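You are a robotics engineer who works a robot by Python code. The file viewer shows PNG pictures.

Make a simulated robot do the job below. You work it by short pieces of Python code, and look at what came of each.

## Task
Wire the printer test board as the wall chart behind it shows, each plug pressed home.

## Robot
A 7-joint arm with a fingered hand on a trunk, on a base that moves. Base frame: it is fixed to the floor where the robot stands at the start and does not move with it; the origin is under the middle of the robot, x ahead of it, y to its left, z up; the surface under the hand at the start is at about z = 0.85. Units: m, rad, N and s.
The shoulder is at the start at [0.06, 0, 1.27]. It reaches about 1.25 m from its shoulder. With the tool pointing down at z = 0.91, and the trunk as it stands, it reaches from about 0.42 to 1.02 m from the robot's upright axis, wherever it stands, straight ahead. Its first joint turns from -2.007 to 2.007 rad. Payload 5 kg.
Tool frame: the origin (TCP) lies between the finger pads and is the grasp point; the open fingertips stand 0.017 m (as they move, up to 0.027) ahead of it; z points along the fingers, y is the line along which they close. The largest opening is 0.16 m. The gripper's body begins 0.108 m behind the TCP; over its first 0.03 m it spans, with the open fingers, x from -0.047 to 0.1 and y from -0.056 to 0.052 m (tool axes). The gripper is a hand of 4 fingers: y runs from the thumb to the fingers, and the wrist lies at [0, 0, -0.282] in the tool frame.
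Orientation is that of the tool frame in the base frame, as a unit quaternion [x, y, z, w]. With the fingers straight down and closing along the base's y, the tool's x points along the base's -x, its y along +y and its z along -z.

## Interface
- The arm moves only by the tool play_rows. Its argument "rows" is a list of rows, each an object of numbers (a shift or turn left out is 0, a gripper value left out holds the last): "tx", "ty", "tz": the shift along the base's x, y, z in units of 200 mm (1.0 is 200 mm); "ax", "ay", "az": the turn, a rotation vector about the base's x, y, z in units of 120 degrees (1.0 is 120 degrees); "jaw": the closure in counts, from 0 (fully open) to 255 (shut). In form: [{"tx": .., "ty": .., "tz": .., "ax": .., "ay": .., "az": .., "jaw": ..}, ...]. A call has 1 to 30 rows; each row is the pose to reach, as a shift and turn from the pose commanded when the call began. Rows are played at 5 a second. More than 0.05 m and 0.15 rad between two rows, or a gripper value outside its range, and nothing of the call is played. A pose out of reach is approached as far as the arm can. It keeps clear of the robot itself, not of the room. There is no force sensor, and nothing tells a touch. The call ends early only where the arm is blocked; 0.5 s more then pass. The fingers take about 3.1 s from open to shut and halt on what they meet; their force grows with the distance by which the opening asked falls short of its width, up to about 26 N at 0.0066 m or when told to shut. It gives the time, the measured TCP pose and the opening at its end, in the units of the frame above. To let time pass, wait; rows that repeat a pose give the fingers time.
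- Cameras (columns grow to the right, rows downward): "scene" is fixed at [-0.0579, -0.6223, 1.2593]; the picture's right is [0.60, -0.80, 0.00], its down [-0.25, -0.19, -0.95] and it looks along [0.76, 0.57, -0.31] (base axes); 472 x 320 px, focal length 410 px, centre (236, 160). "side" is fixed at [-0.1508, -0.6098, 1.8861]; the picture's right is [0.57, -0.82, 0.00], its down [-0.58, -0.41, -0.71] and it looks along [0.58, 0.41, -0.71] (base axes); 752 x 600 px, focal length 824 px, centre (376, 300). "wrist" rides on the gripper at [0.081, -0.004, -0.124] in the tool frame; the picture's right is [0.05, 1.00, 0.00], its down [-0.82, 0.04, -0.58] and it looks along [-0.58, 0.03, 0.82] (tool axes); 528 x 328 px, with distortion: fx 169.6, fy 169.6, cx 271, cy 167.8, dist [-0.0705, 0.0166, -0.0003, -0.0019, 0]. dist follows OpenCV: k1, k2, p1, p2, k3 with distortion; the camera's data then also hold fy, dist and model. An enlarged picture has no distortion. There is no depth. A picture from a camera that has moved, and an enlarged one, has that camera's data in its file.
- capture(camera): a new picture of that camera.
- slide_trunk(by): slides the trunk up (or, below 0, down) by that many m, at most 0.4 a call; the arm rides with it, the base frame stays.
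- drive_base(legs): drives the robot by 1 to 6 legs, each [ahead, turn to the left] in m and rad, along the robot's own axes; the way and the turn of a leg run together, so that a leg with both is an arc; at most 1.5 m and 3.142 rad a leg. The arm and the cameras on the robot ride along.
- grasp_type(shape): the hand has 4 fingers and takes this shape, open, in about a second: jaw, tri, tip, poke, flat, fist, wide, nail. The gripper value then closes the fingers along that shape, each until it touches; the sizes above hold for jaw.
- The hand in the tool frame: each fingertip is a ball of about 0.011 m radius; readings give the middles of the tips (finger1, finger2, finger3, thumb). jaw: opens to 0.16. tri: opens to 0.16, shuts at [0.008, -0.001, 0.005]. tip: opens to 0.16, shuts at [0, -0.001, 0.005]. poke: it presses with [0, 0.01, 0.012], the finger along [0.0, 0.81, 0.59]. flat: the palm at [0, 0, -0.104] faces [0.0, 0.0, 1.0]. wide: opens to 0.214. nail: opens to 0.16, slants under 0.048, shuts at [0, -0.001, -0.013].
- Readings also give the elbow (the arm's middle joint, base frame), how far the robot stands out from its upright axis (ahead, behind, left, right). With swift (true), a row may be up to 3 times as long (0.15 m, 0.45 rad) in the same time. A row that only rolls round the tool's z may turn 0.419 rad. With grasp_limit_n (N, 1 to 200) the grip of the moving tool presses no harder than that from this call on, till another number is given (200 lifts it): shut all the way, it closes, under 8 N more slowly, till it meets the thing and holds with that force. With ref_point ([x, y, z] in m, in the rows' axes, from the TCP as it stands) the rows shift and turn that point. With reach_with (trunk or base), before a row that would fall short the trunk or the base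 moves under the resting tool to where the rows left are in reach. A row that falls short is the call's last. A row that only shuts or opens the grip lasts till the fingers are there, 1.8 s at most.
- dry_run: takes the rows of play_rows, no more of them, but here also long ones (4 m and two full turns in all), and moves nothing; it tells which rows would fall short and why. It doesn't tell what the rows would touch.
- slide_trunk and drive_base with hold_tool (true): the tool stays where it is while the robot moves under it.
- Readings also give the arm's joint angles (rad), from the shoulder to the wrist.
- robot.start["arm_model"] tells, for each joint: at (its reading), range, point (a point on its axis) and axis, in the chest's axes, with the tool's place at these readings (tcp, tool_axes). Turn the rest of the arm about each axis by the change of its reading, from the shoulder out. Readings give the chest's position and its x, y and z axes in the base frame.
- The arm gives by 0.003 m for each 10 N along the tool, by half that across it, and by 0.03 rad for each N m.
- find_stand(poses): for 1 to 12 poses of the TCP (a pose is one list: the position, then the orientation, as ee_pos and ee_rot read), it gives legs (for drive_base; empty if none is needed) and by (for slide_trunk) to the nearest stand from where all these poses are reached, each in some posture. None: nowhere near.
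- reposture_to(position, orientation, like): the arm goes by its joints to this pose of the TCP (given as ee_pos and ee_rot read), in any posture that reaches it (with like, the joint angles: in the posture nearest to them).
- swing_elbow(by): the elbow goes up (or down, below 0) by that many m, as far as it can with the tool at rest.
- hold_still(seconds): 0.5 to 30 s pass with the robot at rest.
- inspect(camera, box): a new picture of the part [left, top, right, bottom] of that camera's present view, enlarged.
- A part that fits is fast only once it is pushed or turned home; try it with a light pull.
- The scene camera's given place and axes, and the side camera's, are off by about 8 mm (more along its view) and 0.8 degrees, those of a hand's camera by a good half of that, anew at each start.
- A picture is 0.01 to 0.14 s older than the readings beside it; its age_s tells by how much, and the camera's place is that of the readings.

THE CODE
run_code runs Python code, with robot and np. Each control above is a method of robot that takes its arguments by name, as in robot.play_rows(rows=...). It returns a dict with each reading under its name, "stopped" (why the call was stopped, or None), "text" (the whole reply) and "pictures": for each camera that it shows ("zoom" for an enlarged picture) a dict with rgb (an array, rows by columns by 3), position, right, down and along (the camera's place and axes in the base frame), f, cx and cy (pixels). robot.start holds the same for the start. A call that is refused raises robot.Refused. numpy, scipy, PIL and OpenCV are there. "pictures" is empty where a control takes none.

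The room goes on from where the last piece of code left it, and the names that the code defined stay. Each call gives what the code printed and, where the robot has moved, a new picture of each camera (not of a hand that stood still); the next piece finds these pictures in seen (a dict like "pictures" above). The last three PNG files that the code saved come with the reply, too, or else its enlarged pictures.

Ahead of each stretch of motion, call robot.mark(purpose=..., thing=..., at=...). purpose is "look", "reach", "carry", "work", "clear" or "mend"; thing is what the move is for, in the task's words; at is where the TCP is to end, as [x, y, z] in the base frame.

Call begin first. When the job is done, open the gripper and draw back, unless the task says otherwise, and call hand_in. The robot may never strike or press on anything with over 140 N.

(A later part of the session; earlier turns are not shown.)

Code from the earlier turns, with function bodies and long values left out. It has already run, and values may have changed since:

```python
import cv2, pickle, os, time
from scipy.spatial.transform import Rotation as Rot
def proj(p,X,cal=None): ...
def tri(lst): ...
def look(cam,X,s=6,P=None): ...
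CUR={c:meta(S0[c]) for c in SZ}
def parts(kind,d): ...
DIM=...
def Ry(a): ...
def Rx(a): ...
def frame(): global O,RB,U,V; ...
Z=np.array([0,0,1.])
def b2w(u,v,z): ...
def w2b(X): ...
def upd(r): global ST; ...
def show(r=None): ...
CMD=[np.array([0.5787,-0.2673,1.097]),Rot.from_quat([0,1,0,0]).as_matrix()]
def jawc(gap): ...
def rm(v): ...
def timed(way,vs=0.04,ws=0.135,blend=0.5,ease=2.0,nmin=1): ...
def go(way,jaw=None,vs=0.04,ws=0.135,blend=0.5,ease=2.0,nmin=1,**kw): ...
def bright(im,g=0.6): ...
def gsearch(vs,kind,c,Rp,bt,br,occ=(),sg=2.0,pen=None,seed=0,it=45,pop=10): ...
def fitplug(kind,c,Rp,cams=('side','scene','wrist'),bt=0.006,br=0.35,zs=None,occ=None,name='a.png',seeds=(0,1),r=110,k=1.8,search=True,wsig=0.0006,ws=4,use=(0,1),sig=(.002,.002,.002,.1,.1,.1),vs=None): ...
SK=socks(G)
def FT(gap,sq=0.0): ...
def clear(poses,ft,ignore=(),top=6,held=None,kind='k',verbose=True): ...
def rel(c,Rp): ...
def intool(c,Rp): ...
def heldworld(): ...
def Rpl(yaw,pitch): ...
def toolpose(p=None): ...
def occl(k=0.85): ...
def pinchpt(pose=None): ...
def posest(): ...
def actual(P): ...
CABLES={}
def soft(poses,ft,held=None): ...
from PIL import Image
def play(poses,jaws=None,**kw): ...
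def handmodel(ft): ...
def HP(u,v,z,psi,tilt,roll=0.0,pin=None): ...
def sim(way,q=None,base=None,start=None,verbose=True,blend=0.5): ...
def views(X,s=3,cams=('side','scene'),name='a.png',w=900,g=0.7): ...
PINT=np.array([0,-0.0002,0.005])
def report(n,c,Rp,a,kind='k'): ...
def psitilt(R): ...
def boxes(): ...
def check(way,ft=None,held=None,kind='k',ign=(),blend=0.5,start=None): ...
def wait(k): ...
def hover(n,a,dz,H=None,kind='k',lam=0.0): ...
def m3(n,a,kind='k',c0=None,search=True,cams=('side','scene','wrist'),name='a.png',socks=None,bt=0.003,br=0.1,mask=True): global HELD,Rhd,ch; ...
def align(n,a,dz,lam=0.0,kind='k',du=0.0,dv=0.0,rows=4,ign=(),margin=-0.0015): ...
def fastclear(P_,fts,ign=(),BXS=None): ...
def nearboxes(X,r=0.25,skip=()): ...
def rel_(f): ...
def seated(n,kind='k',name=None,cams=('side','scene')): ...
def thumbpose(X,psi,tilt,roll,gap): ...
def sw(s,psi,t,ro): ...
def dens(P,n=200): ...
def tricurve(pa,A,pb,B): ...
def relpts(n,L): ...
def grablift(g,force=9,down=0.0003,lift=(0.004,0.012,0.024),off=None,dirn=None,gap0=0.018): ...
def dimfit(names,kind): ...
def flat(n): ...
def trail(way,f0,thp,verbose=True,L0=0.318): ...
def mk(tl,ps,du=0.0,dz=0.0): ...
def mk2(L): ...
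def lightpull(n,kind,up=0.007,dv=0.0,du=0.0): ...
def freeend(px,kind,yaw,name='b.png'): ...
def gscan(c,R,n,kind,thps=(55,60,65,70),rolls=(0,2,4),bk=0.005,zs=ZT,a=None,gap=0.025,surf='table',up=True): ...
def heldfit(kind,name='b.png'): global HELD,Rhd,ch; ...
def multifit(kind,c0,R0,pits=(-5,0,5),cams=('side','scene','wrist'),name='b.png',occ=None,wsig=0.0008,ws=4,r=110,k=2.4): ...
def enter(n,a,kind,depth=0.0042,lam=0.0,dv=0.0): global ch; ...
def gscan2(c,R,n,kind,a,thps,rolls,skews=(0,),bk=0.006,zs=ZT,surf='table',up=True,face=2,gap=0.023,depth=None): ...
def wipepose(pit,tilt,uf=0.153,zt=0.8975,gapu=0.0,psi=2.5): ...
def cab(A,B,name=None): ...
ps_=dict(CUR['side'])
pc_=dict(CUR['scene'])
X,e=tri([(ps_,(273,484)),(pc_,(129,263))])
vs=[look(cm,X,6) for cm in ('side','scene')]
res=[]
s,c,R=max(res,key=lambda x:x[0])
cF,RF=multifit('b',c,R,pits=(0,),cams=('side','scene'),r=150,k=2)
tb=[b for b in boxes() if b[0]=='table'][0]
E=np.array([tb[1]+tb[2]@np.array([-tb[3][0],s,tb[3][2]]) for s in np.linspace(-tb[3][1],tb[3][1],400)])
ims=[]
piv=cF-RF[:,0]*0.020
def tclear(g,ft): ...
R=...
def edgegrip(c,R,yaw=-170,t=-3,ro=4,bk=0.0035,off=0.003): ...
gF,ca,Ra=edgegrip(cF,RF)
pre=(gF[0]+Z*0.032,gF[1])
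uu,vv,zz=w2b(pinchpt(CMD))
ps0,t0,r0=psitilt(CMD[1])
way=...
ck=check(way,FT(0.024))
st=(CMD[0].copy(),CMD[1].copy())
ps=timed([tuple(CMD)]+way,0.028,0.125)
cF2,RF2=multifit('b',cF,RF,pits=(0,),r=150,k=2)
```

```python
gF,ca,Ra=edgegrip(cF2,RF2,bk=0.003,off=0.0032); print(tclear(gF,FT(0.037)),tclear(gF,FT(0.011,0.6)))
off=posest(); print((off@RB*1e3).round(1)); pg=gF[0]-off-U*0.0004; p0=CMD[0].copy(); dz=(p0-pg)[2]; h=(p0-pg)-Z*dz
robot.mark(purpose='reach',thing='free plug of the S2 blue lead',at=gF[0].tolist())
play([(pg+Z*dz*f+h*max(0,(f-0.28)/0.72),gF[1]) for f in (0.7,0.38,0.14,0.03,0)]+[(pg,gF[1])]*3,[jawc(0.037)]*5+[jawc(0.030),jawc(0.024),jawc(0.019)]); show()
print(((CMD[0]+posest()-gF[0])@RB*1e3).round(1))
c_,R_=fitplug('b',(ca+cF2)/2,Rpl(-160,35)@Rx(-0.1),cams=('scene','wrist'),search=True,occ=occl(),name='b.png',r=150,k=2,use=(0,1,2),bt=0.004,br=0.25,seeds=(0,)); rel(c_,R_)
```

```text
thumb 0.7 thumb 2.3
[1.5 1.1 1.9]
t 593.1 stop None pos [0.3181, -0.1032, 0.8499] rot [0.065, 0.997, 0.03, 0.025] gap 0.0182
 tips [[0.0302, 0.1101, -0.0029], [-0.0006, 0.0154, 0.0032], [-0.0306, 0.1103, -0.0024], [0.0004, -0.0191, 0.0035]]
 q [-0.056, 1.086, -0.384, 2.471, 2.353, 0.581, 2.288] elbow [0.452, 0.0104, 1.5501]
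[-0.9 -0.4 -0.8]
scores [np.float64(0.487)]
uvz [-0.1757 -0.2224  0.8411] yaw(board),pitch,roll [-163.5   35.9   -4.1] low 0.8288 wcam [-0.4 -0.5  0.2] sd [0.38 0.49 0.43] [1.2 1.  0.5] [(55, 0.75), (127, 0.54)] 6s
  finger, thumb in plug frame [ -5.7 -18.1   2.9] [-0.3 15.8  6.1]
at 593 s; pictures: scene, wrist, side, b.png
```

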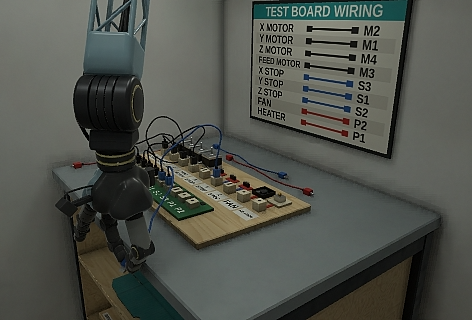

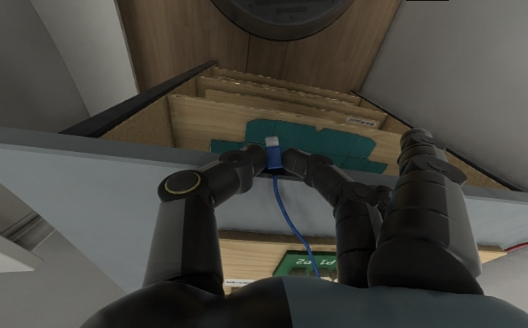

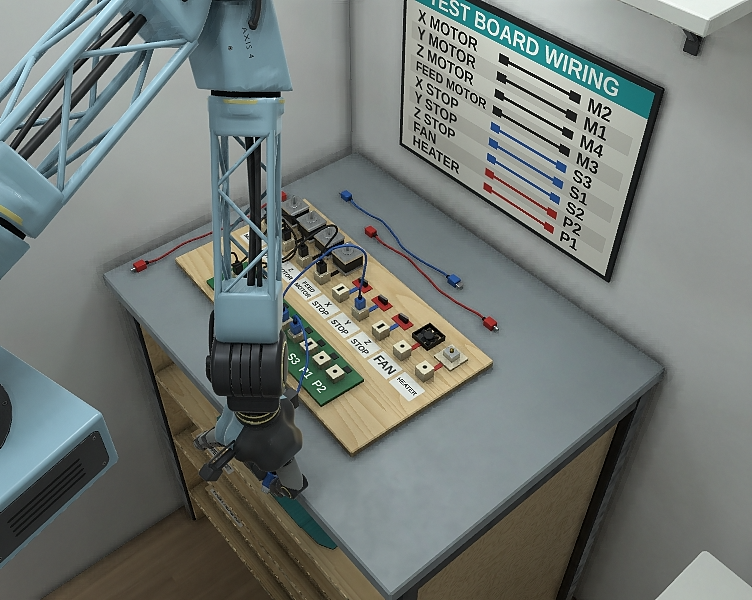

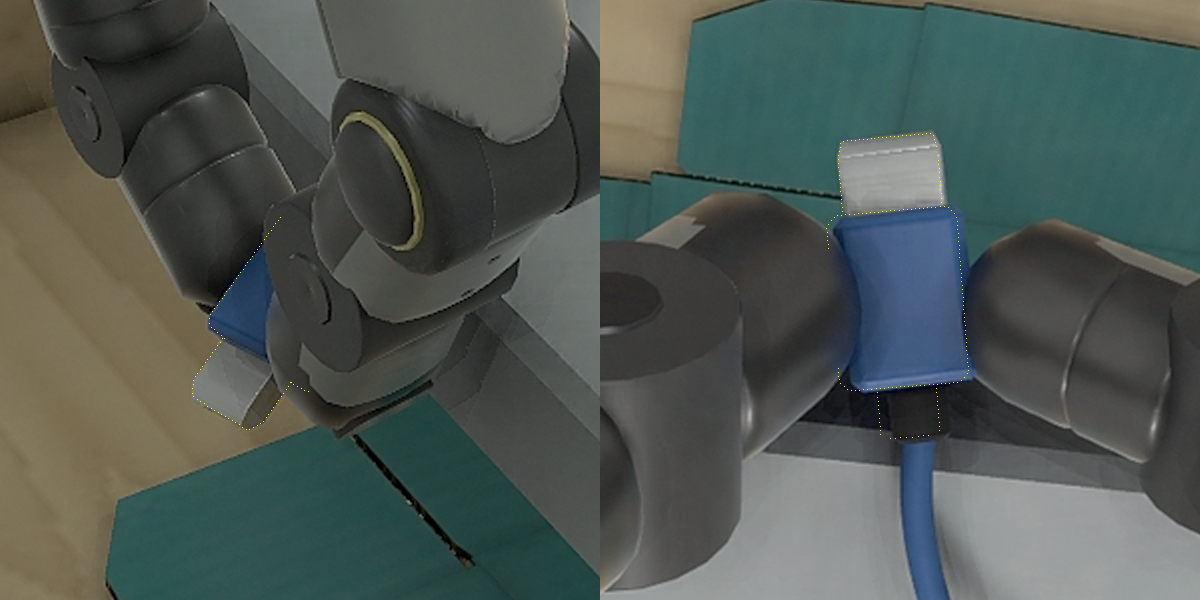

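```python
p0,R0=CMD[0].copy(),CMD[1].copy(); HELD=intool(c_,R_)
robot.mark(purpose='carry',thing='blue lead plug to Z STOP socket',at=(p0+Z*0.06).tolist())
play([(p0+Z*z+U*u,R0) for z,u in ((0.001,0),(0.007,0),(0.02,0.001),(0.038,0.006),(0.052,0.012),(0.058,0.015))],255,grasp_limit_n=8); show()
c0,R0=heldworld(); ch,Rhd=multifit('b',c0,R0,cams=('scene','wrist'),r=150,k=2); rel(ch,Rhd); HELD=intool(ch,Rhd); print('thetap',np.degrees(np.arcsin(HELD[1][2,0])),'skew',np.degrees(np.arcsin(HELD[1][1,0])))
```

```text
t 594.8 stop None pos [0.3327, -0.1091, 0.9081] rot [0.065, 0.997, 0.03, 0.025] gap 0.0177
 tips [[0.0299, 0.0946, 0.0047], [0.0006, 0.0149, 0.0046], [-0.0302, 0.0957, 0.0051], [0.0004, -0.0191, 0.0035]]
 q [0.003, 0.899, -0.36, 2.506, 2.213, 0.438, 2.361] elbow [0.4084, -0.0184, 1.632]
  uvz [-0.1601 -0.2235  0.8985] ypr [-161.9   33.9   -1.3] [(56, 0.79), (135, 0.7)] [138, 138, 138] wcam [-0.4  0.   0. ]
  finger, thumb in plug frame [ -4.2 -16.7   3.9] [ 0.2 17.   6.4]
thetap 30.667081974636286 skew -8.735015121344187
at 595 s; pictures: scene, wrist, side, b.png
```

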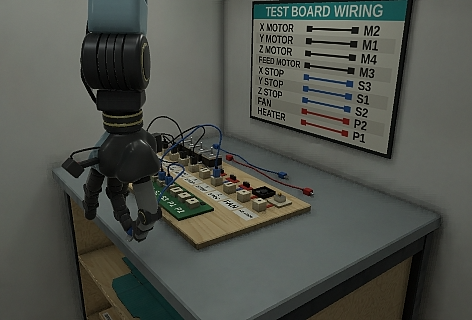

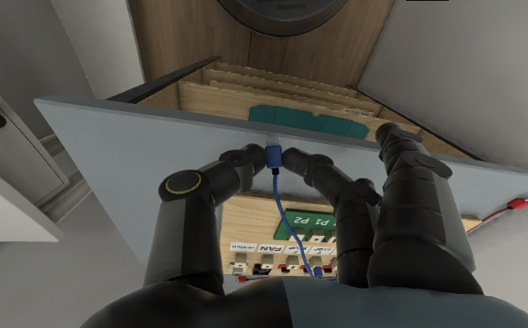

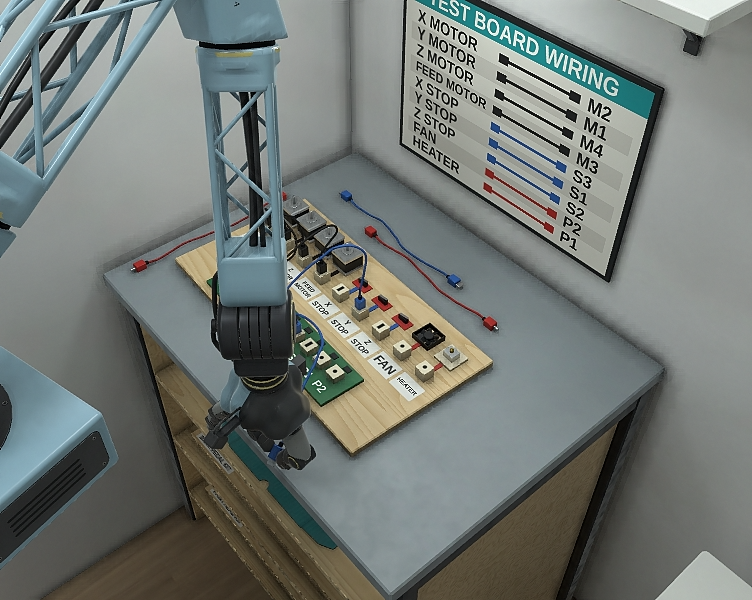

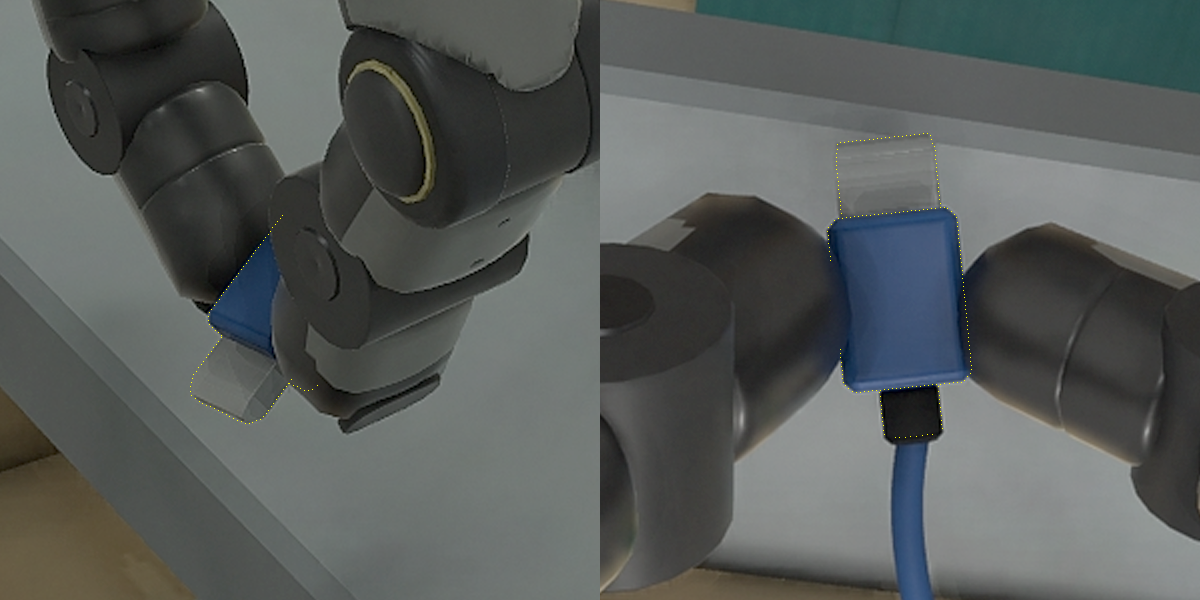

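```python
def pivoted(H,deg):
    pp=CMD[1].T@(pinchpt(CMD)-CMD[0]); s=-np.sign(H[1][0,0]); D=Ry(np.radians(deg)*s); return pp+D@(H[0]-pp),D@H[1]
for d in (40,50,58):
    H2=pivoted(HELD,d); P_=hover('ZS',V,-0.009,H2,'b'); print(d,np.degrees(np.arcsin(H2[1][2,0])).round(1),np.round(psitilt(P_[1]),1),((P_[0]+P_[1]@PINT-SK['ZS'])@RB*1e3).round(1)); clear([P_],FT(0.0095,1),top=4)
def wipeposes(H,kind,Xc,adir,psi,roll,steps,up=True):
    # Xc: where the tongue's leading top edge touches; steps: (pivot so far, hand tilt, gap, rise)
    out=[]
    for d,t,gap,dz in steps:
        H2=pivoted(H,d); R=HP(0,0,0,psi,t,roll,PINT)[1]; Pp=parts(kind,DIM[kind])[1]@H2[1].T+H2[0]; Pw=Pp@R.T
        s=Pw@adir; j=np.argsort(-s)[:2]; lead=Pw[j].mean(0); ctr=(H2[0]+H2[1][:,0]*(0.010+DIM[kind][3]))@R.T; side=np.cross(Z,adir)
        lead=adir*s.max()+side*(ctr@side)+Z*lead[2]
        out.append((Xc-adir*gap+Z*dz-lead,R))
    return out
Xc=SK['ZS']-V*0.0105-Z*0.005
for b_ in boxes():
    if b_[0]=='sockZS': print(w2b(b_[1]),b_[3])
st=[(0,-20,0.007,0),(0,-20,0.002,0),(0,-20,0,0),(10,-18,0,0.0002),(20,-15,0,0.0004),(30,-12,0,0.0006),(39,-10,0,0.0008),(47,-8,0,0.001),(52,-7,0,0.001)]
for ps_,ro in ((86,-4),(86,4),(94,4),(94,-4)):
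    W=wipeposes(HELD,'b',Xc,V,ps_,ro,st); print(ps_,ro,Rot.from_matrix(RB.T@W[0][1]@HELD[1]).as_euler('ZYX',degrees=True).round(1),((W[-1][1]@pivoted(HELD,52)[1])[:,0]@RB).round(2))
```

```text
40 69.2 [ 87.2 -18.7   8.7] [ 1.8  4.3 11.6]
  clearance mm: thumb/sockZS -1.5@0, finger/sockZS 3.9@0, thumbnail/sockZS 5.5@0, fingernail/sockZS 6.0@0 of 1
50 77.5 [87.2 -8.8  8.7] [ 1.8  4.4 11.4]
  clearance mm: thumb/sockZS -1.6@0, finger/sockZS 3.8@0, thumbnail/sockZS 5.4@0, fingernail/sockZS 5.9@0 of 1
58 81.2 [-2.8 -0.9  8.7] [ 4.5 -1.8 11.4]
  clearance mm: thumbmid/stubYS -5.3@0, thumb/sockZS -1.7@0, finger/sockZS 3.7@0, thumbDIP/stubYS 5.3@0 of 1
[ 0.1169 -0.1118  0.8428] [0.011  0.011  0.0428]
86 -4 [104.3  49.1  13.8] [-0.22  0.01 -0.98]
86 4 [95.  51.   1.6] [-0.08  0.   -1.  ]
94 4 [103.   51.    1.6] [-0.08 -0.01 -1.  ]
94 -4 [112.3  49.1  13.8] [-0.22 -0.02 -0.98]
at 595 s; pictures: none, as the robot has not moved
```

```python
CABLES['B1']=dens([b2w(0,0,0.912),b2w(0.003,0.002,0.935),b2w(0.035,0.0,0.965),b2w(0.08,-0.015,0.995),b2w(0.11,-0.03,1.003),b2w(0.128,-0.05,0.98),b2w(0.117,-0.056,0.912)],60)
st=[(0,-20,0.008,0),(0,-20,0.002,0),(0,-20,0,0),(10,-18,0,0.0002),(20,-16,0,0.0004),(30,-14,0,0.0006),(39,-12,0,0.0008),(46,-11,0,0.001),(49,-10.5,0,0.001)]
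Xc=SK['ZS']-V*0.0108-Z*0.005
W=wipeposes(HELD,'b',Xc,V,83,6,st); print([w2b(pinchpt(w)).round(3).tolist() for w in (W[0],W[-1])]); clear(W,FT(0.0095,1),top=4); soft(W,FT(0.0095,1))
uw,vw,zw=w2b(pinchpt(W[0]))
way=[HP(-0.115,-0.225,0.955,-140,0,4,PINT),HP(-0.04,-0.22,0.985,-80,0,4,PINT),HP(0.04,-0.20,0.995,-15,-4,4,PINT),HP(0.10,-0.17,1.0,45,-12,5,PINT),HP(uw,vw-0.003,0.985,82,-20,6,PINT),(W[0][0]+Z*0.03,W[0][1]),W[0]]
print(check(way,held=HELD,kind='b'))
```

```text
[[0.118, -0.141, 0.9], [0.12, -0.12, 0.897]]
  clearance mm: thumb/sockZS -2.1@8, finger/sockZS 3.0@8, thumbnail/sockZS 4.4@8, fingernail/sockFAN 6.2@0 of 9
  cables: ['B1 camera -2@0']
  clearance mm: fingernail/sockFAN 7.3@159, HELD/sockZS 7.8@159, thumb/sockZS 8.9@159, thumb/sockFAN 10.9@159, finger/sockFAN 11.1@159, HELD/sockFAN 11.9@159 of 160
  cables: ['B1 camera -2@159']
  sim end [-0.13  1.01 -0.19  1.78 -0.46  0.46  0.89] err 0.0001 margin j4 0.07 maxstep 0.16 elbow Vt 0.03..0.16
  arm clearance mm: fore/shelf 102@53, wristj/bracketR 230@46, wristj/bracketL 234@61 of 67
  dry 35 rows: every row is in reach
(0.0073, 0.1021, True)
at 595 s; pictures: scene, wrist, side
```

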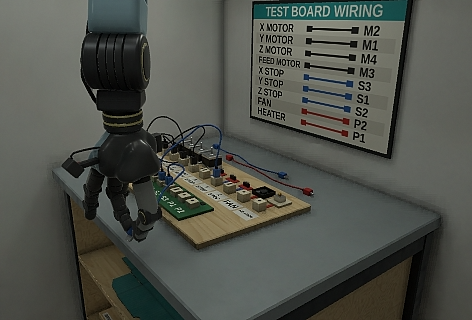

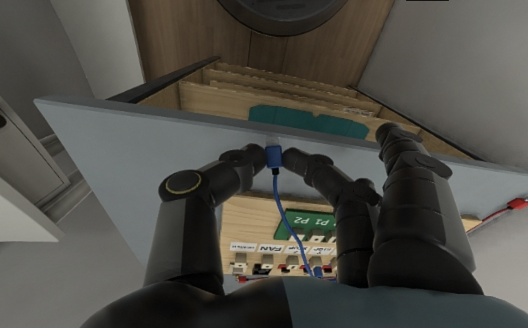

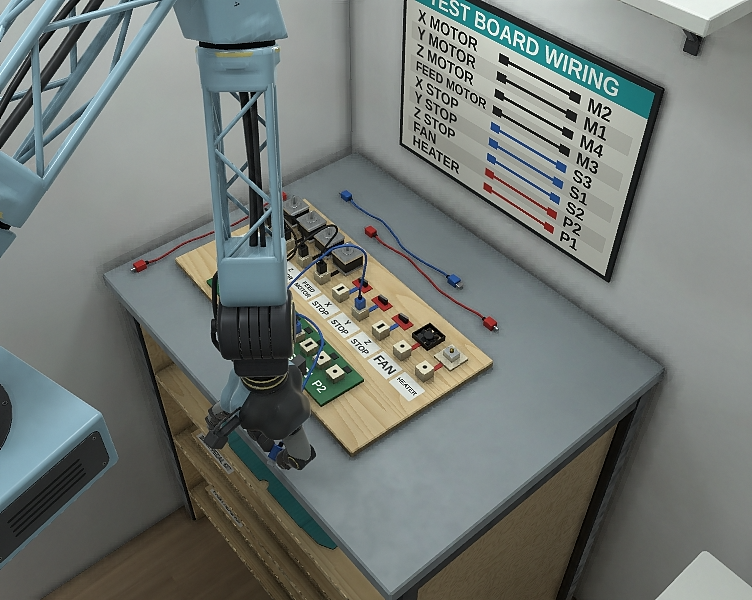

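```python
def wipeposes(H,kind,Xc,adir,psi,roll,steps):
    out=[]; P0=parts(kind,DIM[kind])[1]; P0=P0[P0[:,0]>0.010+DIM[kind][3]-0.0021]
    for d,t,gap,dz in steps:
        H2=pivoted(H,d); R=HP(0,0,0,psi,t,roll,PINT)[1]; Pw=(P0@H2[1].T+H2[0])@R.T
        s=Pw@adir; wt=np.exp((s-s.max())/0.0004); wt/=wt.sum(); ctr=(H2[0]+H2[1][:,0]*(0.010+DIM[kind][3]))@R.T; side=np.cross(Z,adir)
        lead=adir*s.max()+side*(ctr@side)+Z*(wt@Pw[:,2])
        out.append((Xc-adir*gap+Z*dz-lead,R))
    return out
Xc=SK['ZS']-V*0.0108-Z*0.0042
st=[(0,-20,0.008,0),(0,-20,0.002,0),(0,-20,0,0),(10,-18,0,0.0002),(20,-16,0,0.0004),(30,-14,0,0.0008),(39,-12,0,0.0014),(46,-11,0,0.0019),(49,-10.5,0,0.002)]
W=wipeposes(HELD,'b',Xc,V,83,6,st); print([w2b(pinchpt(w)).round(4).tolist() for w in W]); clear(W,FT(0.0095,1),top=4)
uw,vw,zw=w2b(pinchpt(W[0]))
def HL(u,v,z,psi,lu,lv):
    R=HP(0,0,0,psi,0,0,PINT)[1]; R=rm(V*np.radians(lu)-U*np.radians(lv))@R; return b2w(u,v,z)-R@PINT,R
tail=[HP(uw,vw-0.003,0.985,82,-20,6,PINT),(W[0][0]+Z*0.03,W[0][1]),W[0]]
for lv in (8,15,22):
  for lu in (0,8,15):
    way=[HL(-0.12,-0.225,0.95,-148,lu*0.7,lv*0.6),HL(-0.05,-0.22,0.985,-90,lu,lv),HL(0.035,-0.20,0.995,-20,lu*0.7,lv),HL(0.10,-0.17,1.0,45,0,20)]+tail
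    print(lu,lv,end=''); o=sim(way)
```

```text
[[0.1179, -0.1408, 0.8996], [0.1179, -0.1348, 0.8996], [0.1179, -0.1328, 0.8996], [0.1181, -0.1301, 0.9005], [0.1184, -0.1277, 0.9011], [0.1187, -0.1252, 0.9016], [0.1191, -0.123, 0.9021], [0.1194, -0.1211, 0.9023], [0.1195, -0.1203, 0.9023]]
  clearance mm: thumb/sockZS 2.6@4, thumbnail/sockZS 4.5@8, fingernail/sockFAN 6.2@0, fingernail/sockZS 7.5@6 of 9
0 8  sim end [ 0.58  1.21  0.75  1.78  1.68 -1.06 -1.67] err 0.0002 margin j4 0.07 maxstep 0.12 elbow Vt -0.18..0.09
8 8  sim end [ 0.64  1.27  0.85  1.78  1.6  -1.16 -1.66] err 0.0009 margin j4 0.08 maxstep 0.25 elbow Vt -0.22..0.08
15 8  sim end [ 0.68  1.32  0.91  1.78  1.56 -1.22 -1.66] err 0.0013 margin j4 0.09 maxstep 0.30 elbow Vt -0.25..0.07
0 15  sim end [ 0.54  1.17  0.69  1.78  1.72 -1.01 -1.68] err 0.0000 margin j4 0.07 maxstep 0.08 elbow Vt -0.13..0.10
8 15  sim end [ 0.61  1.24  0.8   1.78  1.64 -1.11 -1.66] err 0.0002 margin j4 0.08 maxstep 0.18 elbow Vt -0.17..0.08
15 15  sim end [ 0.66  1.29  0.87  1.78  1.59 -1.18 -1.66] err 0.0004 margin j4 0.09 maxstep 0.27 elbow Vt -0.20..0.08
0 22  sim end [ 0.5   1.14  0.63  1.78  1.77 -0.96 -1.69] err 0.0000 margin j4 0.07 maxstep 0.08 elbow Vt -0.10..0.12
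8 22  sim end [ 0.58  1.21  0.75  1.78  1.68 -1.06 -1.67] err 0.0001 margin j4 0.08 maxstep 0.14 elbow Vt -0.15..0.09
15 22  sim end [ 0.63  1.26  0.83  1.78  1.62 -1.14 -1.66] err 0.0002 margin j4 0.08 maxstep 0.23 elbow Vt -0.17..0.08
at 595 s; pictures: none, as the robot has not moved
```

```python
lu,lv=0,15
way=[HL(-0.12,-0.225,0.95,-148,2,lv*0.6),HL(-0.05,-0.22,0.985,-90,lu,lv),HL(0.035,-0.20,0.995,-20,0,lv),HL(0.10,-0.17,1.0,45,0,20)]+tail
ck=check(way,held=HELD,kind='b'); print(ck); assert ck[0]>0.004 and ck[1]>0.03 and ck[2]
robot.mark(purpose='carry',thing='blue lead plug to Z STOP socket',at=W[0][0].tolist())
r=go(way,255,vs=0.035,ws=0.146,grasp_limit_n=8); show()
c0,R0=heldworld(); ch,Rhd=multifit('b',c0,R0); rel(ch,Rhd); HELD=intool(ch,Rhd); print('thetap',np.degrees(np.arcsin(HELD[1][2,0])),'skew',np.degrees(np.arcsin(HELD[1][1,0])))
views(b2w(0.09,-0.08,0.96),3,name='a.png')
```

```text
clearance mm: fingernail/sockFAN 7.3@160, HELD/sockZS 7.8@160, thumb/sockZS 8.8@160, thumb/sockFAN 10.9@160, finger/sockFAN 11.0@160, HELD/sockFAN 11.9@160 of 161
  cables: ['B1 camera -2@160']
  sim end [ 0.55  1.18  0.71  1.78  1.71 -1.02 -1.67] err 0.0000 margin j4 0.07 maxstep 0.11 elbow Vt -0.13..0.09
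  arm clearance mm: fore/shelf 115@57, wristj/bracketL 235@62, wristj/board 242@67 of 68
  dry 35 rows: every row is in reach
(0.0073, 0.1151, True)
t 603.1 stop None pos [0.6251, -0.1113, 0.9052] rot [0.831, 0.525, -0.119, 0.137] gap 0.0174
 tips [[0.0299, 0.0946, 0.0047], [0.0, 0.0156, 0.0044], [-0.0302, 0.0957, 0.0051], [0.0004, -0.0191, 0.0035]]
 q [0.546, 1.18, 0.705, 1.777, 1.717, -1.023, -1.679] elbow [0.4123, -0.2227, 1.5125]
  uvz [ 0.1181 -0.143   0.8953] ypr [87.3 51.8 -2.3] [(65, 0.63), (49, 0.86), (143, 0.71)] [184, 184, 176] wcam [ 0.4  0.3 -0.1]
  finger, thumb in plug frame [ -4.2 -16.4   3.6] [ 0.1 17.9  5.8]
thetap 31.085470604188714 skew -7.251918752528184
at 603 s; pictures: scene, wrist, side, b.png, a.png
```

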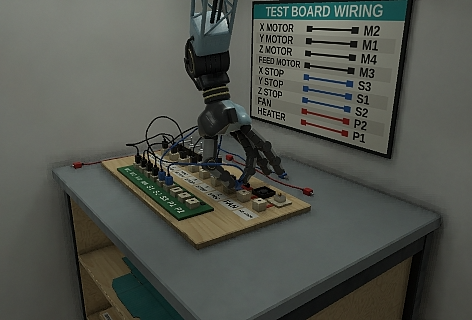

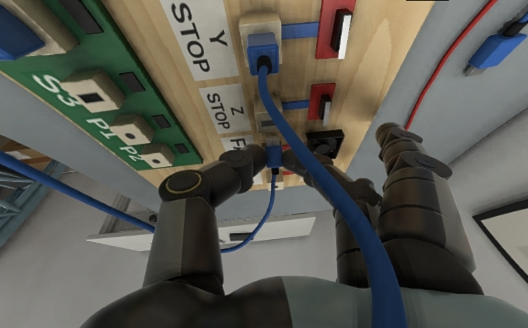

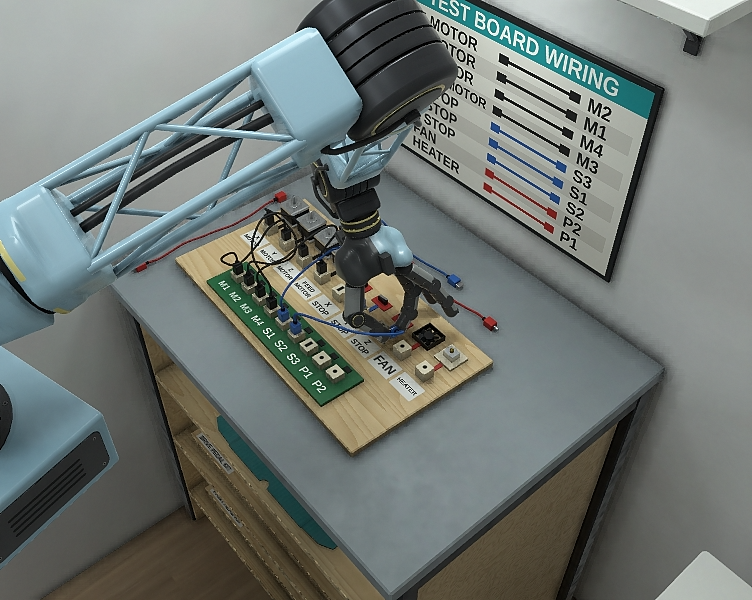

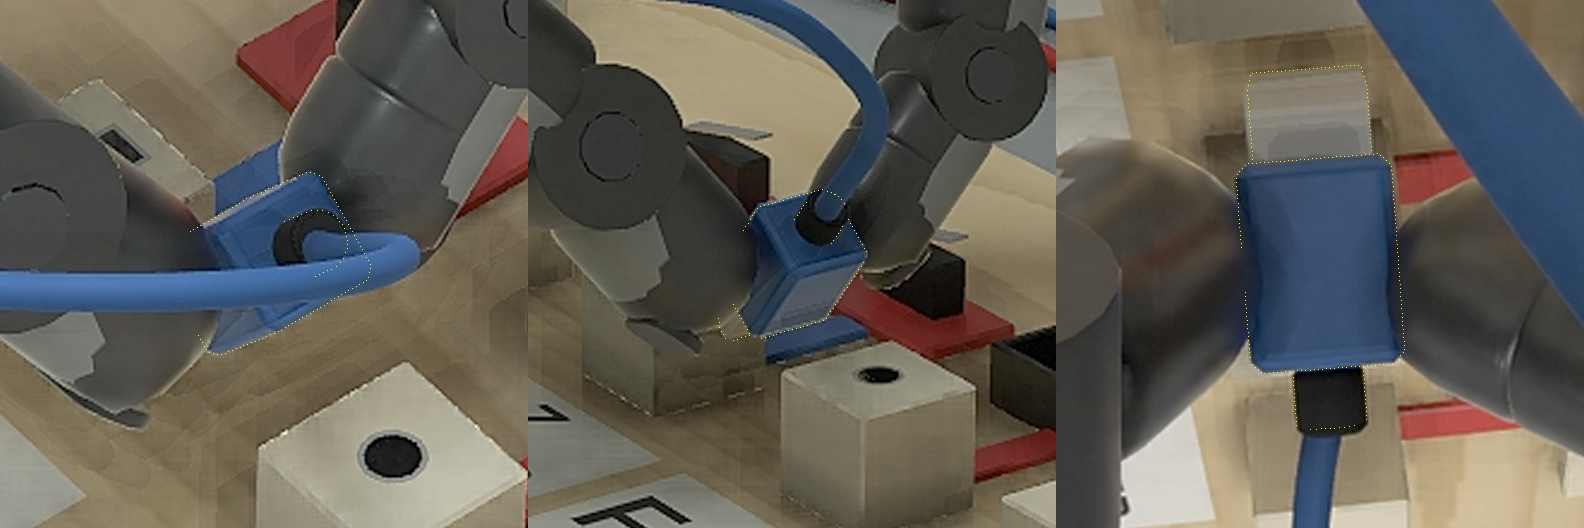

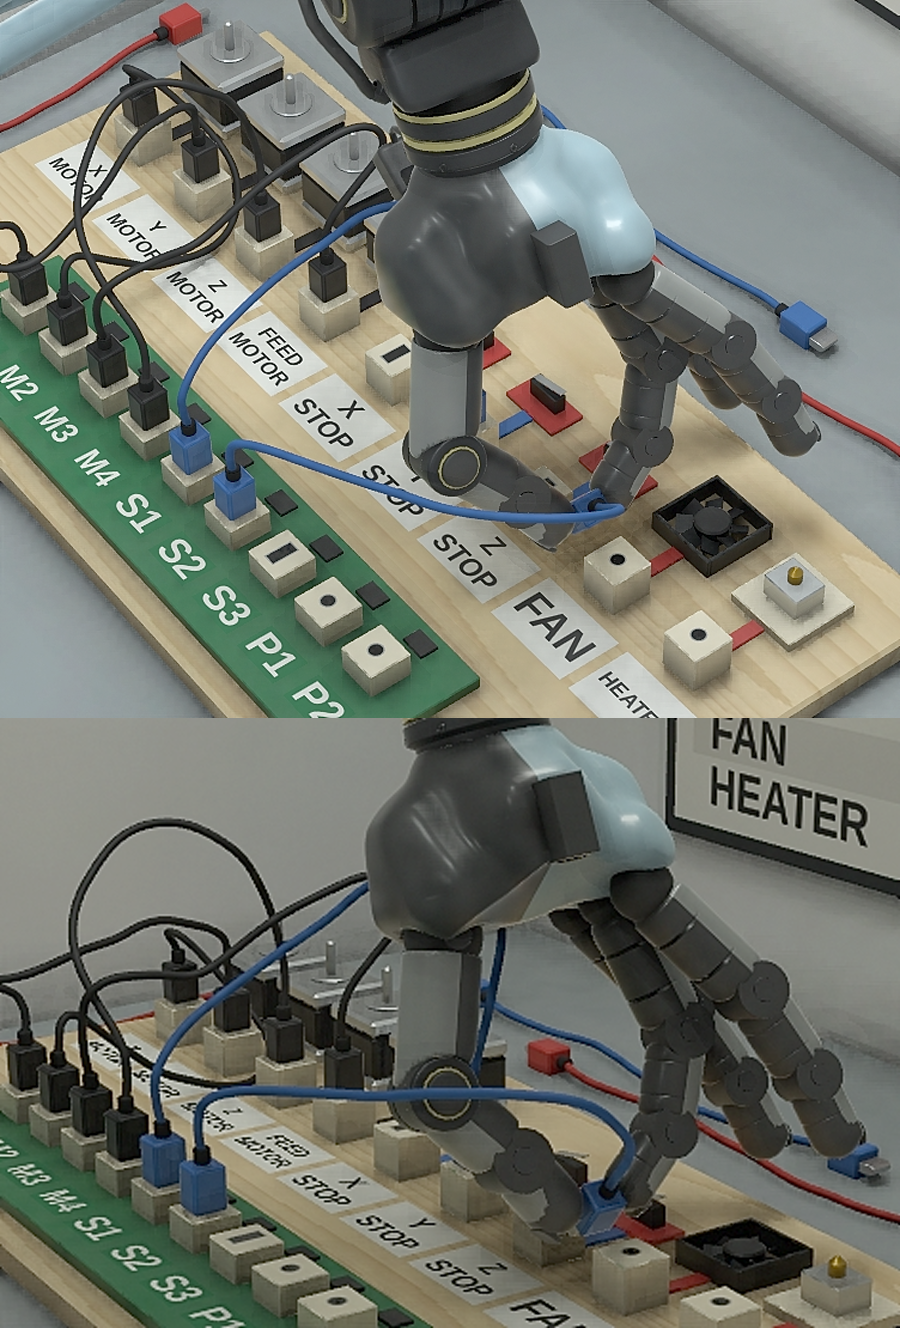

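```python
off=toolpose()[0]-CMD[0]; print((off@RB*1e3).round(1))
W=wipeposes(HELD,'b',Xc,V,83,6,st[1:]); W=[(p-off,R) for p,R in W]; H0=HELD
robot.mark(purpose='work',thing='turn the blue plug upright in the pinch',at=W[-1][0].tolist())
play(W,255,grasp_limit_n=6); show()
HELD=pivoted(H0,47); c0,R0=heldworld()
ch,Rhd=multifit('b',c0,R0,pits=(-6,-3,0,3)); rel(ch,Rhd); HELD=intool(ch,Rhd); print('thetap',np.degrees(np.arcsin(HELD[1][2,0])),'skew',np.degrees(np.arcsin(HELD[1][1,0])))
report('ZS',ch,Rhd,V,'b')
```

```text
[0.5 0.3 0.1]
t 605.1 stop None pos [0.6294, -0.0932, 0.9075] rot [0.839, 0.534, -0.049, 0.09] gap 0.0137
 tips [[0.0306, 0.0937, 0.0046], [-0.0008, 0.0142, 0.005], [-0.0302, 0.0957, 0.0051], [-0.0004, -0.0176, 0.003]]
 q [0.63, 1.171, 0.761, 1.827, 1.705, -0.89, -1.7] elbow [0.3923, -0.2552, 1.5162]
  uvz [ 0.1165 -0.1278  0.8999] ypr [ 66.4  82.2 -19.2] [(75, 0.85), (64, 0.91), (90, 0.79)] [192, 192, 193, 192] wcam [-0.5  0.8  0. ]
  finger, thumb in plug frame [ -2.  -16.    5.2] [-1.9 15.8  7.4]
thetap 71.7021946836019 skew -3.390438488526335
  tip - slot (u,v,z) mm [  0.66 -13.65  -4.45] side tilt -2.6 twist 4.5 lean 7.2 hand tilt -10.4
at 605 s; pictures: scene, wrist, side, b.png
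```

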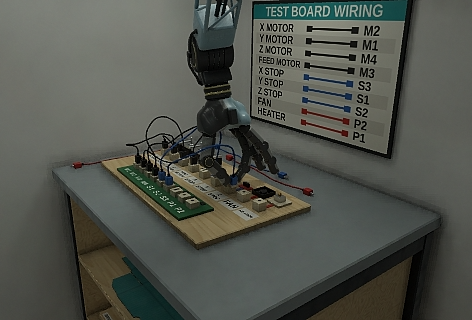

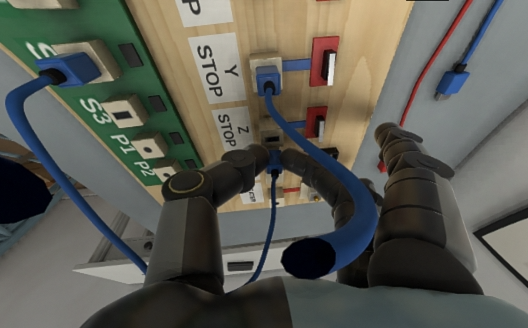

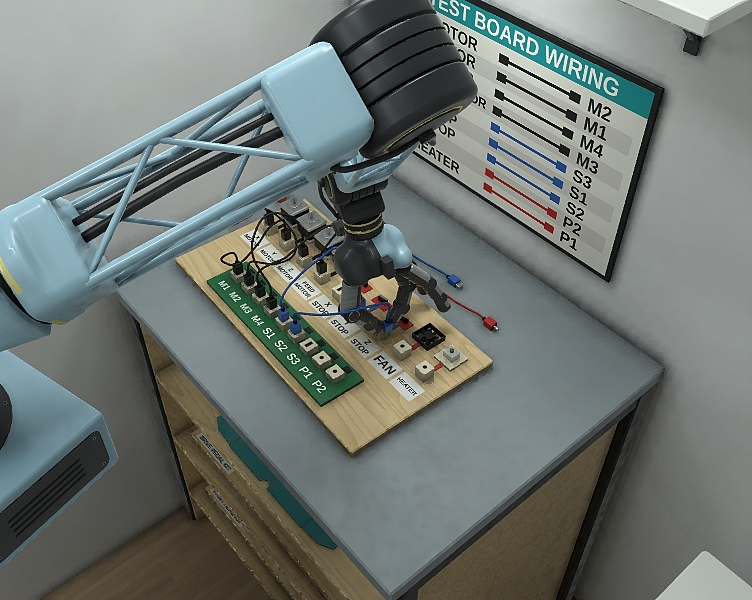

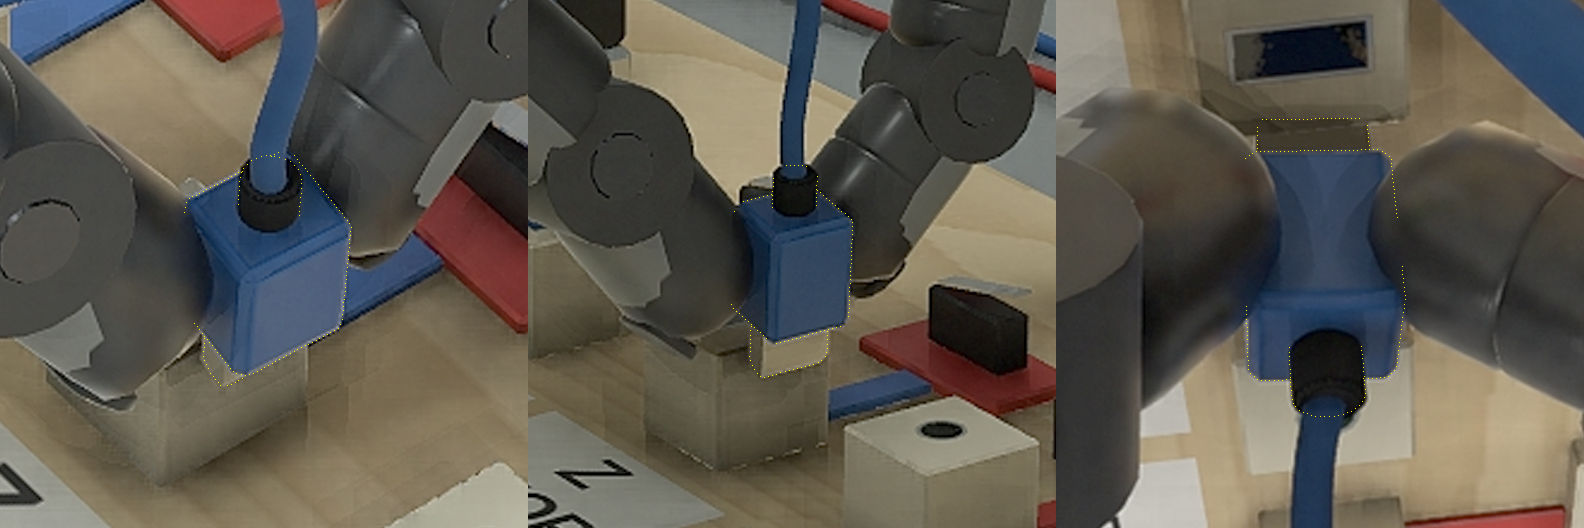

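```python
import inspect as _i
views(SK['ZS']+Z*0.06,2.5,cams=('side','scene','wrist'))
```

```text
at 605 s; pictures: a.png
```

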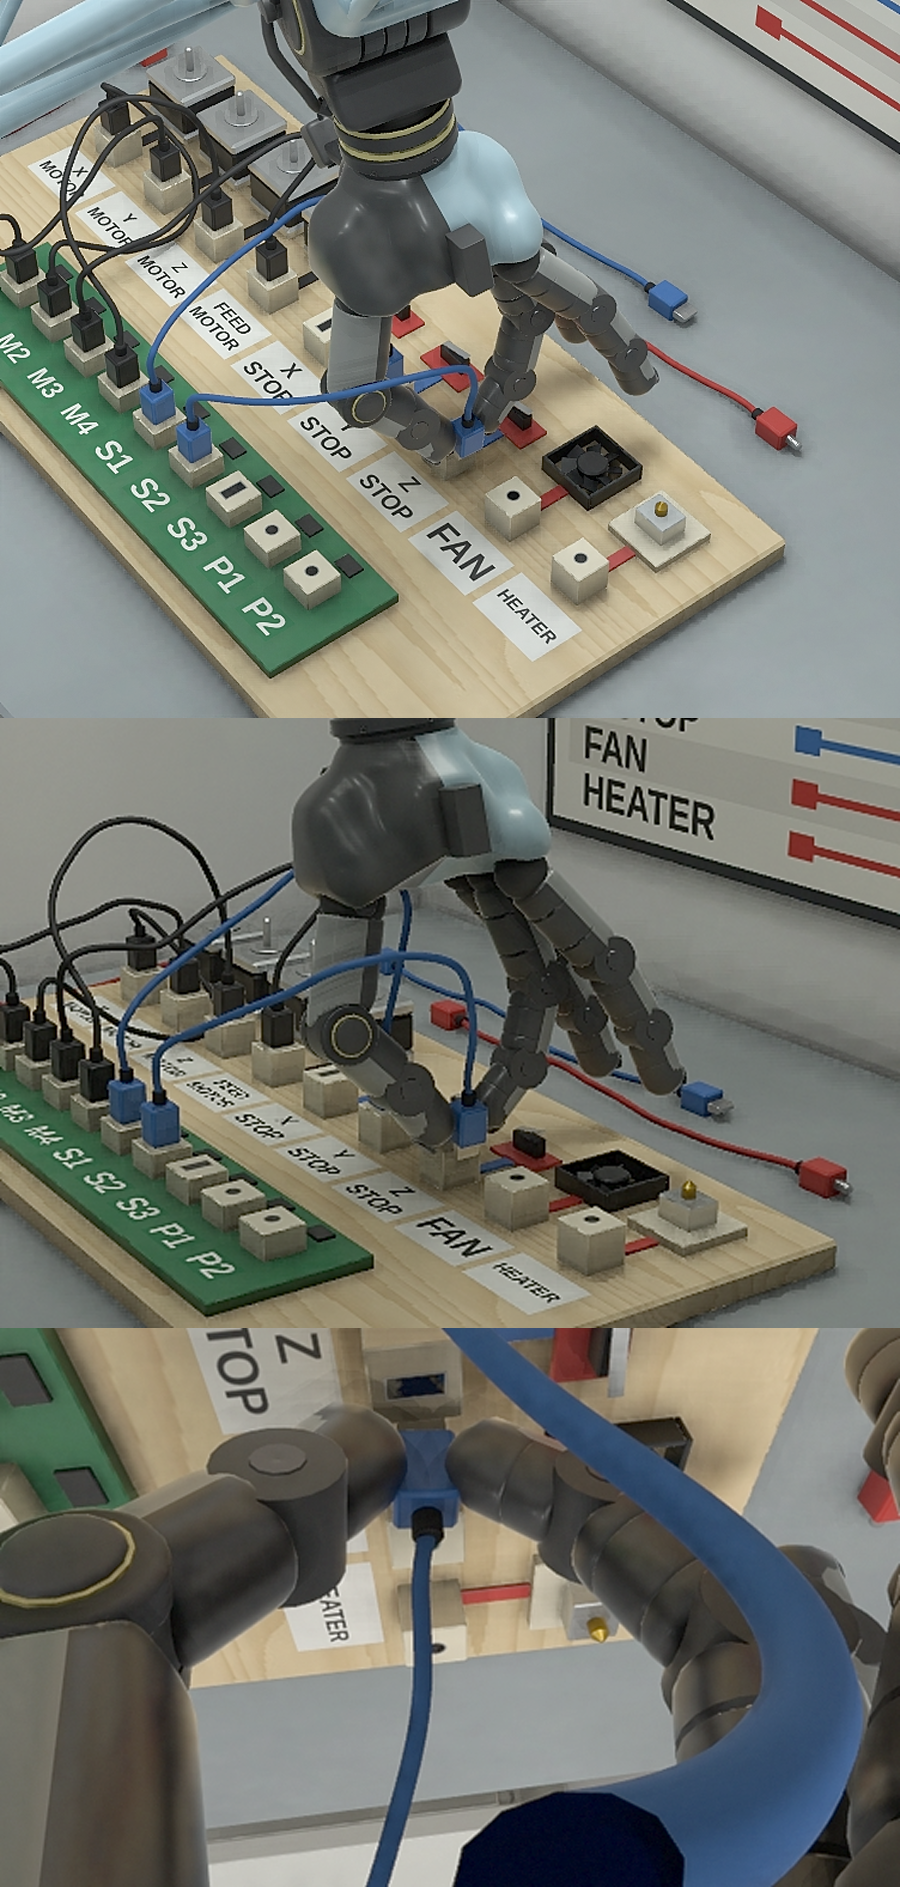

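```python
rel(ch,Rhd); report('ZS',ch,Rhd,V,'b')
Ph=hover('ZS',V,0.004,HELD,'b'); off=posest(); print('off',(off@RB*1e3).round(1))
Ph=(Ph[0]-off,Ph[1]); print((Ph[0]-CMD[0])@RB*1e3, psitilt(Ph[1]))
W=[(CMD[0]+Z*0.008-V*0.001,CMD[1]),(Ph[0]+Z*0.002,Ph[1]),Ph]
print(check(W,held=HELD,kind='b'))
```

```text
  finger, thumb in plug frame [ -2.  -16.    5.2] [-1.9 15.8  7.4]
  tip - slot (u,v,z) mm [  0.66 -13.65  -4.45] side tilt -2.6 twist 4.5 lean 7.2 hand tilt -10.4
off [-0.1  0.   0.8]
[ 0.7239 16.6483  7.0789] (np.float64(87.93653161173809), np.float64(-17.958961345516535), np.float64(3.390438488526335))
  clearance mm: HELD/sockZS 1.7@0, thumbnail/sockZS 9.8@0, thumb/sockZS 10.1@0, fingernail/sockZS 10.1@0, finger/sockZS 13.3@0, HELD/board 21.3@0 of 7
  cables: ['B1 palm 1@6']
  sim end [ 0.53  1.18  0.75  1.76  1.75 -1.03 -1.78] err 0.0000 margin j4 0.75 maxstep 0.05 elbow Vt -0.14..-0.10
  arm clearance mm: fore/shelf 129@2, wristj/bracketL 248@2, wristj/board 256@2 of 3
  dry 2 rows: every row is in reach
(0.0017, 0.1286, True)
at 605 s; pictures: scene, wrist, side
```

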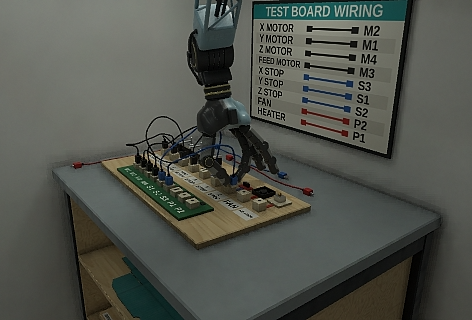

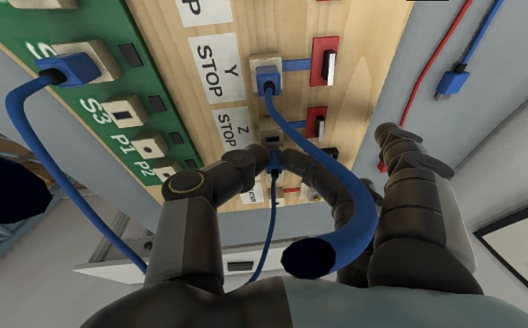

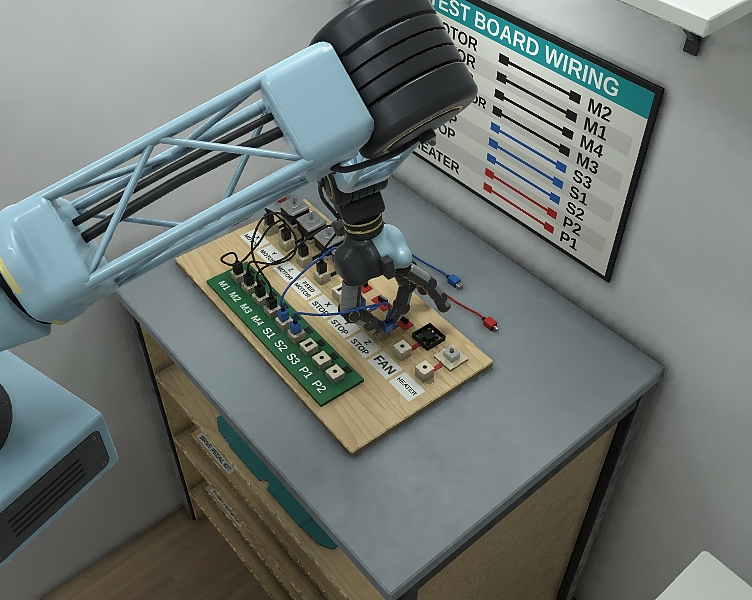

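```python
robot.mark(purpose='carry',thing='blue plug to Z STOP socket',at=Ph[0].tolist())
W=[(CMD[0]+Z*0.009-V*0.0005,CMD[1]),(Ph[0]+Z*0.0025,Ph[1]),Ph]
ps=timed([tuple(CMD)]+W,0.006,0.04,0.5,1.5)
print(len(ps)); print(clear([actual(p) for p in ps],np.array(ST['fingertips']),held=HELD,kind='b'))
play(ps,255,grasp_limit_n=7.5); show()
m3('ZS',V,'b')
```

```text
8
  clearance mm: HELD/sockZS 0.2@0, thumb/sockZS 6.6@0, fingernail/sockZS 7.4@0, thumbnail/sockZS 7.5@0, finger/sockZS 9.8@0, HELD/board 17.8@0 of 8
0.00023859046686528808
t 607.3 stop None pos [0.6361, -0.0772, 0.9143] rot [0.809, 0.567, -0.11, 0.111] gap 0.0114
 tips [[0.0306, 0.0937, 0.0046], [0.0, 0.0131, 0.0054], [-0.0302, 0.0957, 0.0051], [-0.0001, -0.0169, 0.003]]
 q [0.536, 1.182, 0.749, 1.761, 1.759, -1.025, -1.791] elbow [0.4141, -0.2172, 1.513]
  wrist fix [-0.86  0.62 -0.29] [ 0.01 -0.06 -0.06] {'S3': 0.02, 'P1': 0.04, 'P2': 0.02}
scores [np.float64(0.498)]
uvz [ 0.1174 -0.1119  0.9074] yaw(board),pitch,roll [102.8  85.1  13.8] low 0.8883 wcam [ 0.  0. -0.] sd [0.08 0.08 0.09] [0.7 0.3 0.2] [(81, 0.88), (63, 0.75), (147, 0.56)] 8s
  tip - slot (u,v,z) mm [0.19 1.52 2.91] side tilt 1.2 twist 0.9 lean 4.7 hand tilt -18.0
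  finger, thumb in plug frame [ -2.  -14.3   5.6] [-2.  15.8  6.7]
at 607 s; pictures: scene, wrist, side, a.png
```

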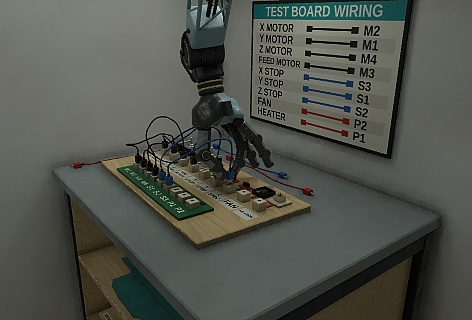

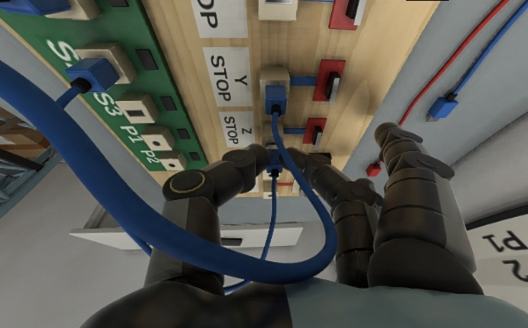

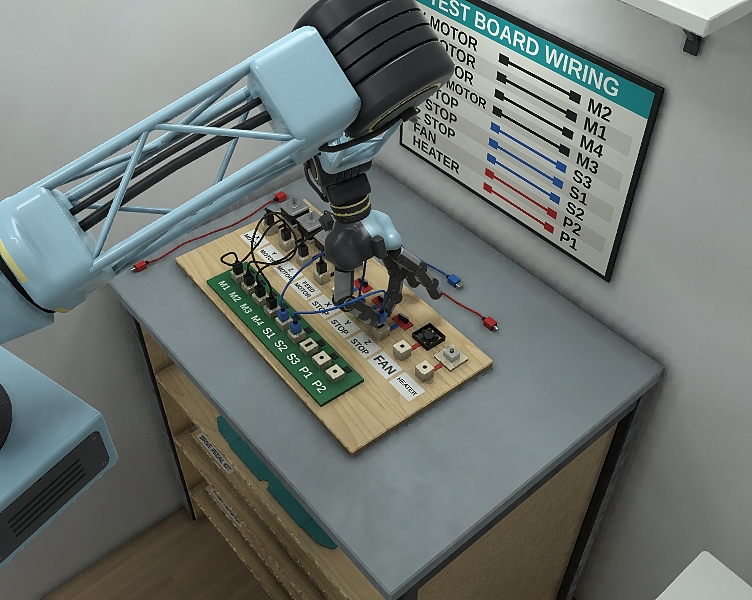

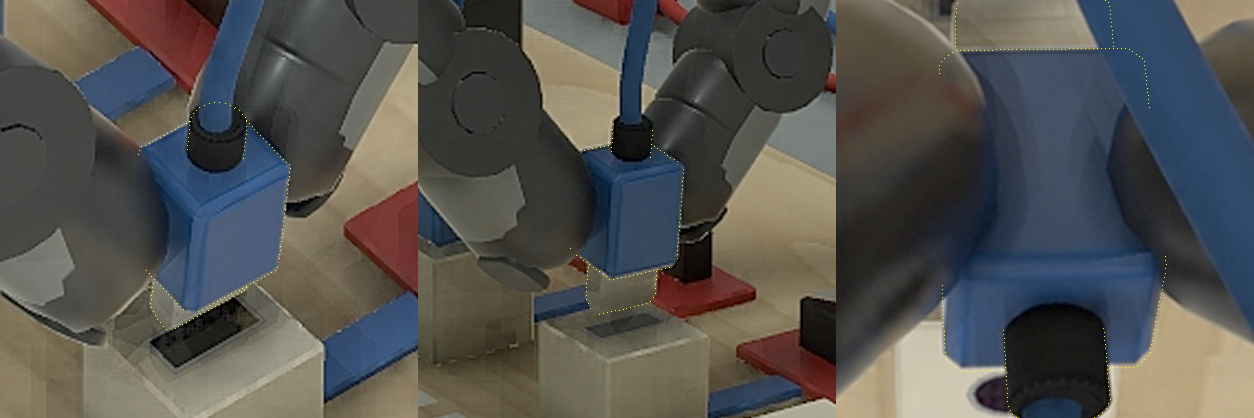

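```python
enter('ZS',V,'b',depth=0.004,lam=1.5)
```

```text
clearance mm: fingernail/sockZS 3.8@7, thumb/sockZS 5.7@7, finger/sockZS 7.2@7 of 8
t 609.4 stop None pos [0.6355, -0.0773, 0.9086] rot [0.801, 0.57, -0.125, 0.135] gap 0.0113
 tips [[0.0306, 0.0937, 0.0046], [-0.0004, 0.014, 0.0051], [-0.0302, 0.0957, 0.0051], [-0.0001, -0.0169, 0.003]]
 q [0.496, 1.187, 0.721, 1.758, 1.73, -1.051, -1.754] elbow [0.4232, -0.1992, 1.5081]
  wrist fix [-0.77  0.83 -0.4 ] [-0.   -0.04 -0.08] {'P1': 0.03, 'P2': 0.03}
  tip - slot (u,v,z) mm [ 0.44 -0.25 -2.64] side tilt -0.4 twist -0.3 lean -1.9 hand tilt -21.1
   [(64, 0.84), (47, 0.89), (122, 0.55)] [162, 162, 162, 161, 160, 160]
  finger, thumb in plug frame [ -2.4 -15.1   5.2] [-2.2 15.8  6.9]
at 609 s; pictures: scene, wrist, side, a.png
```

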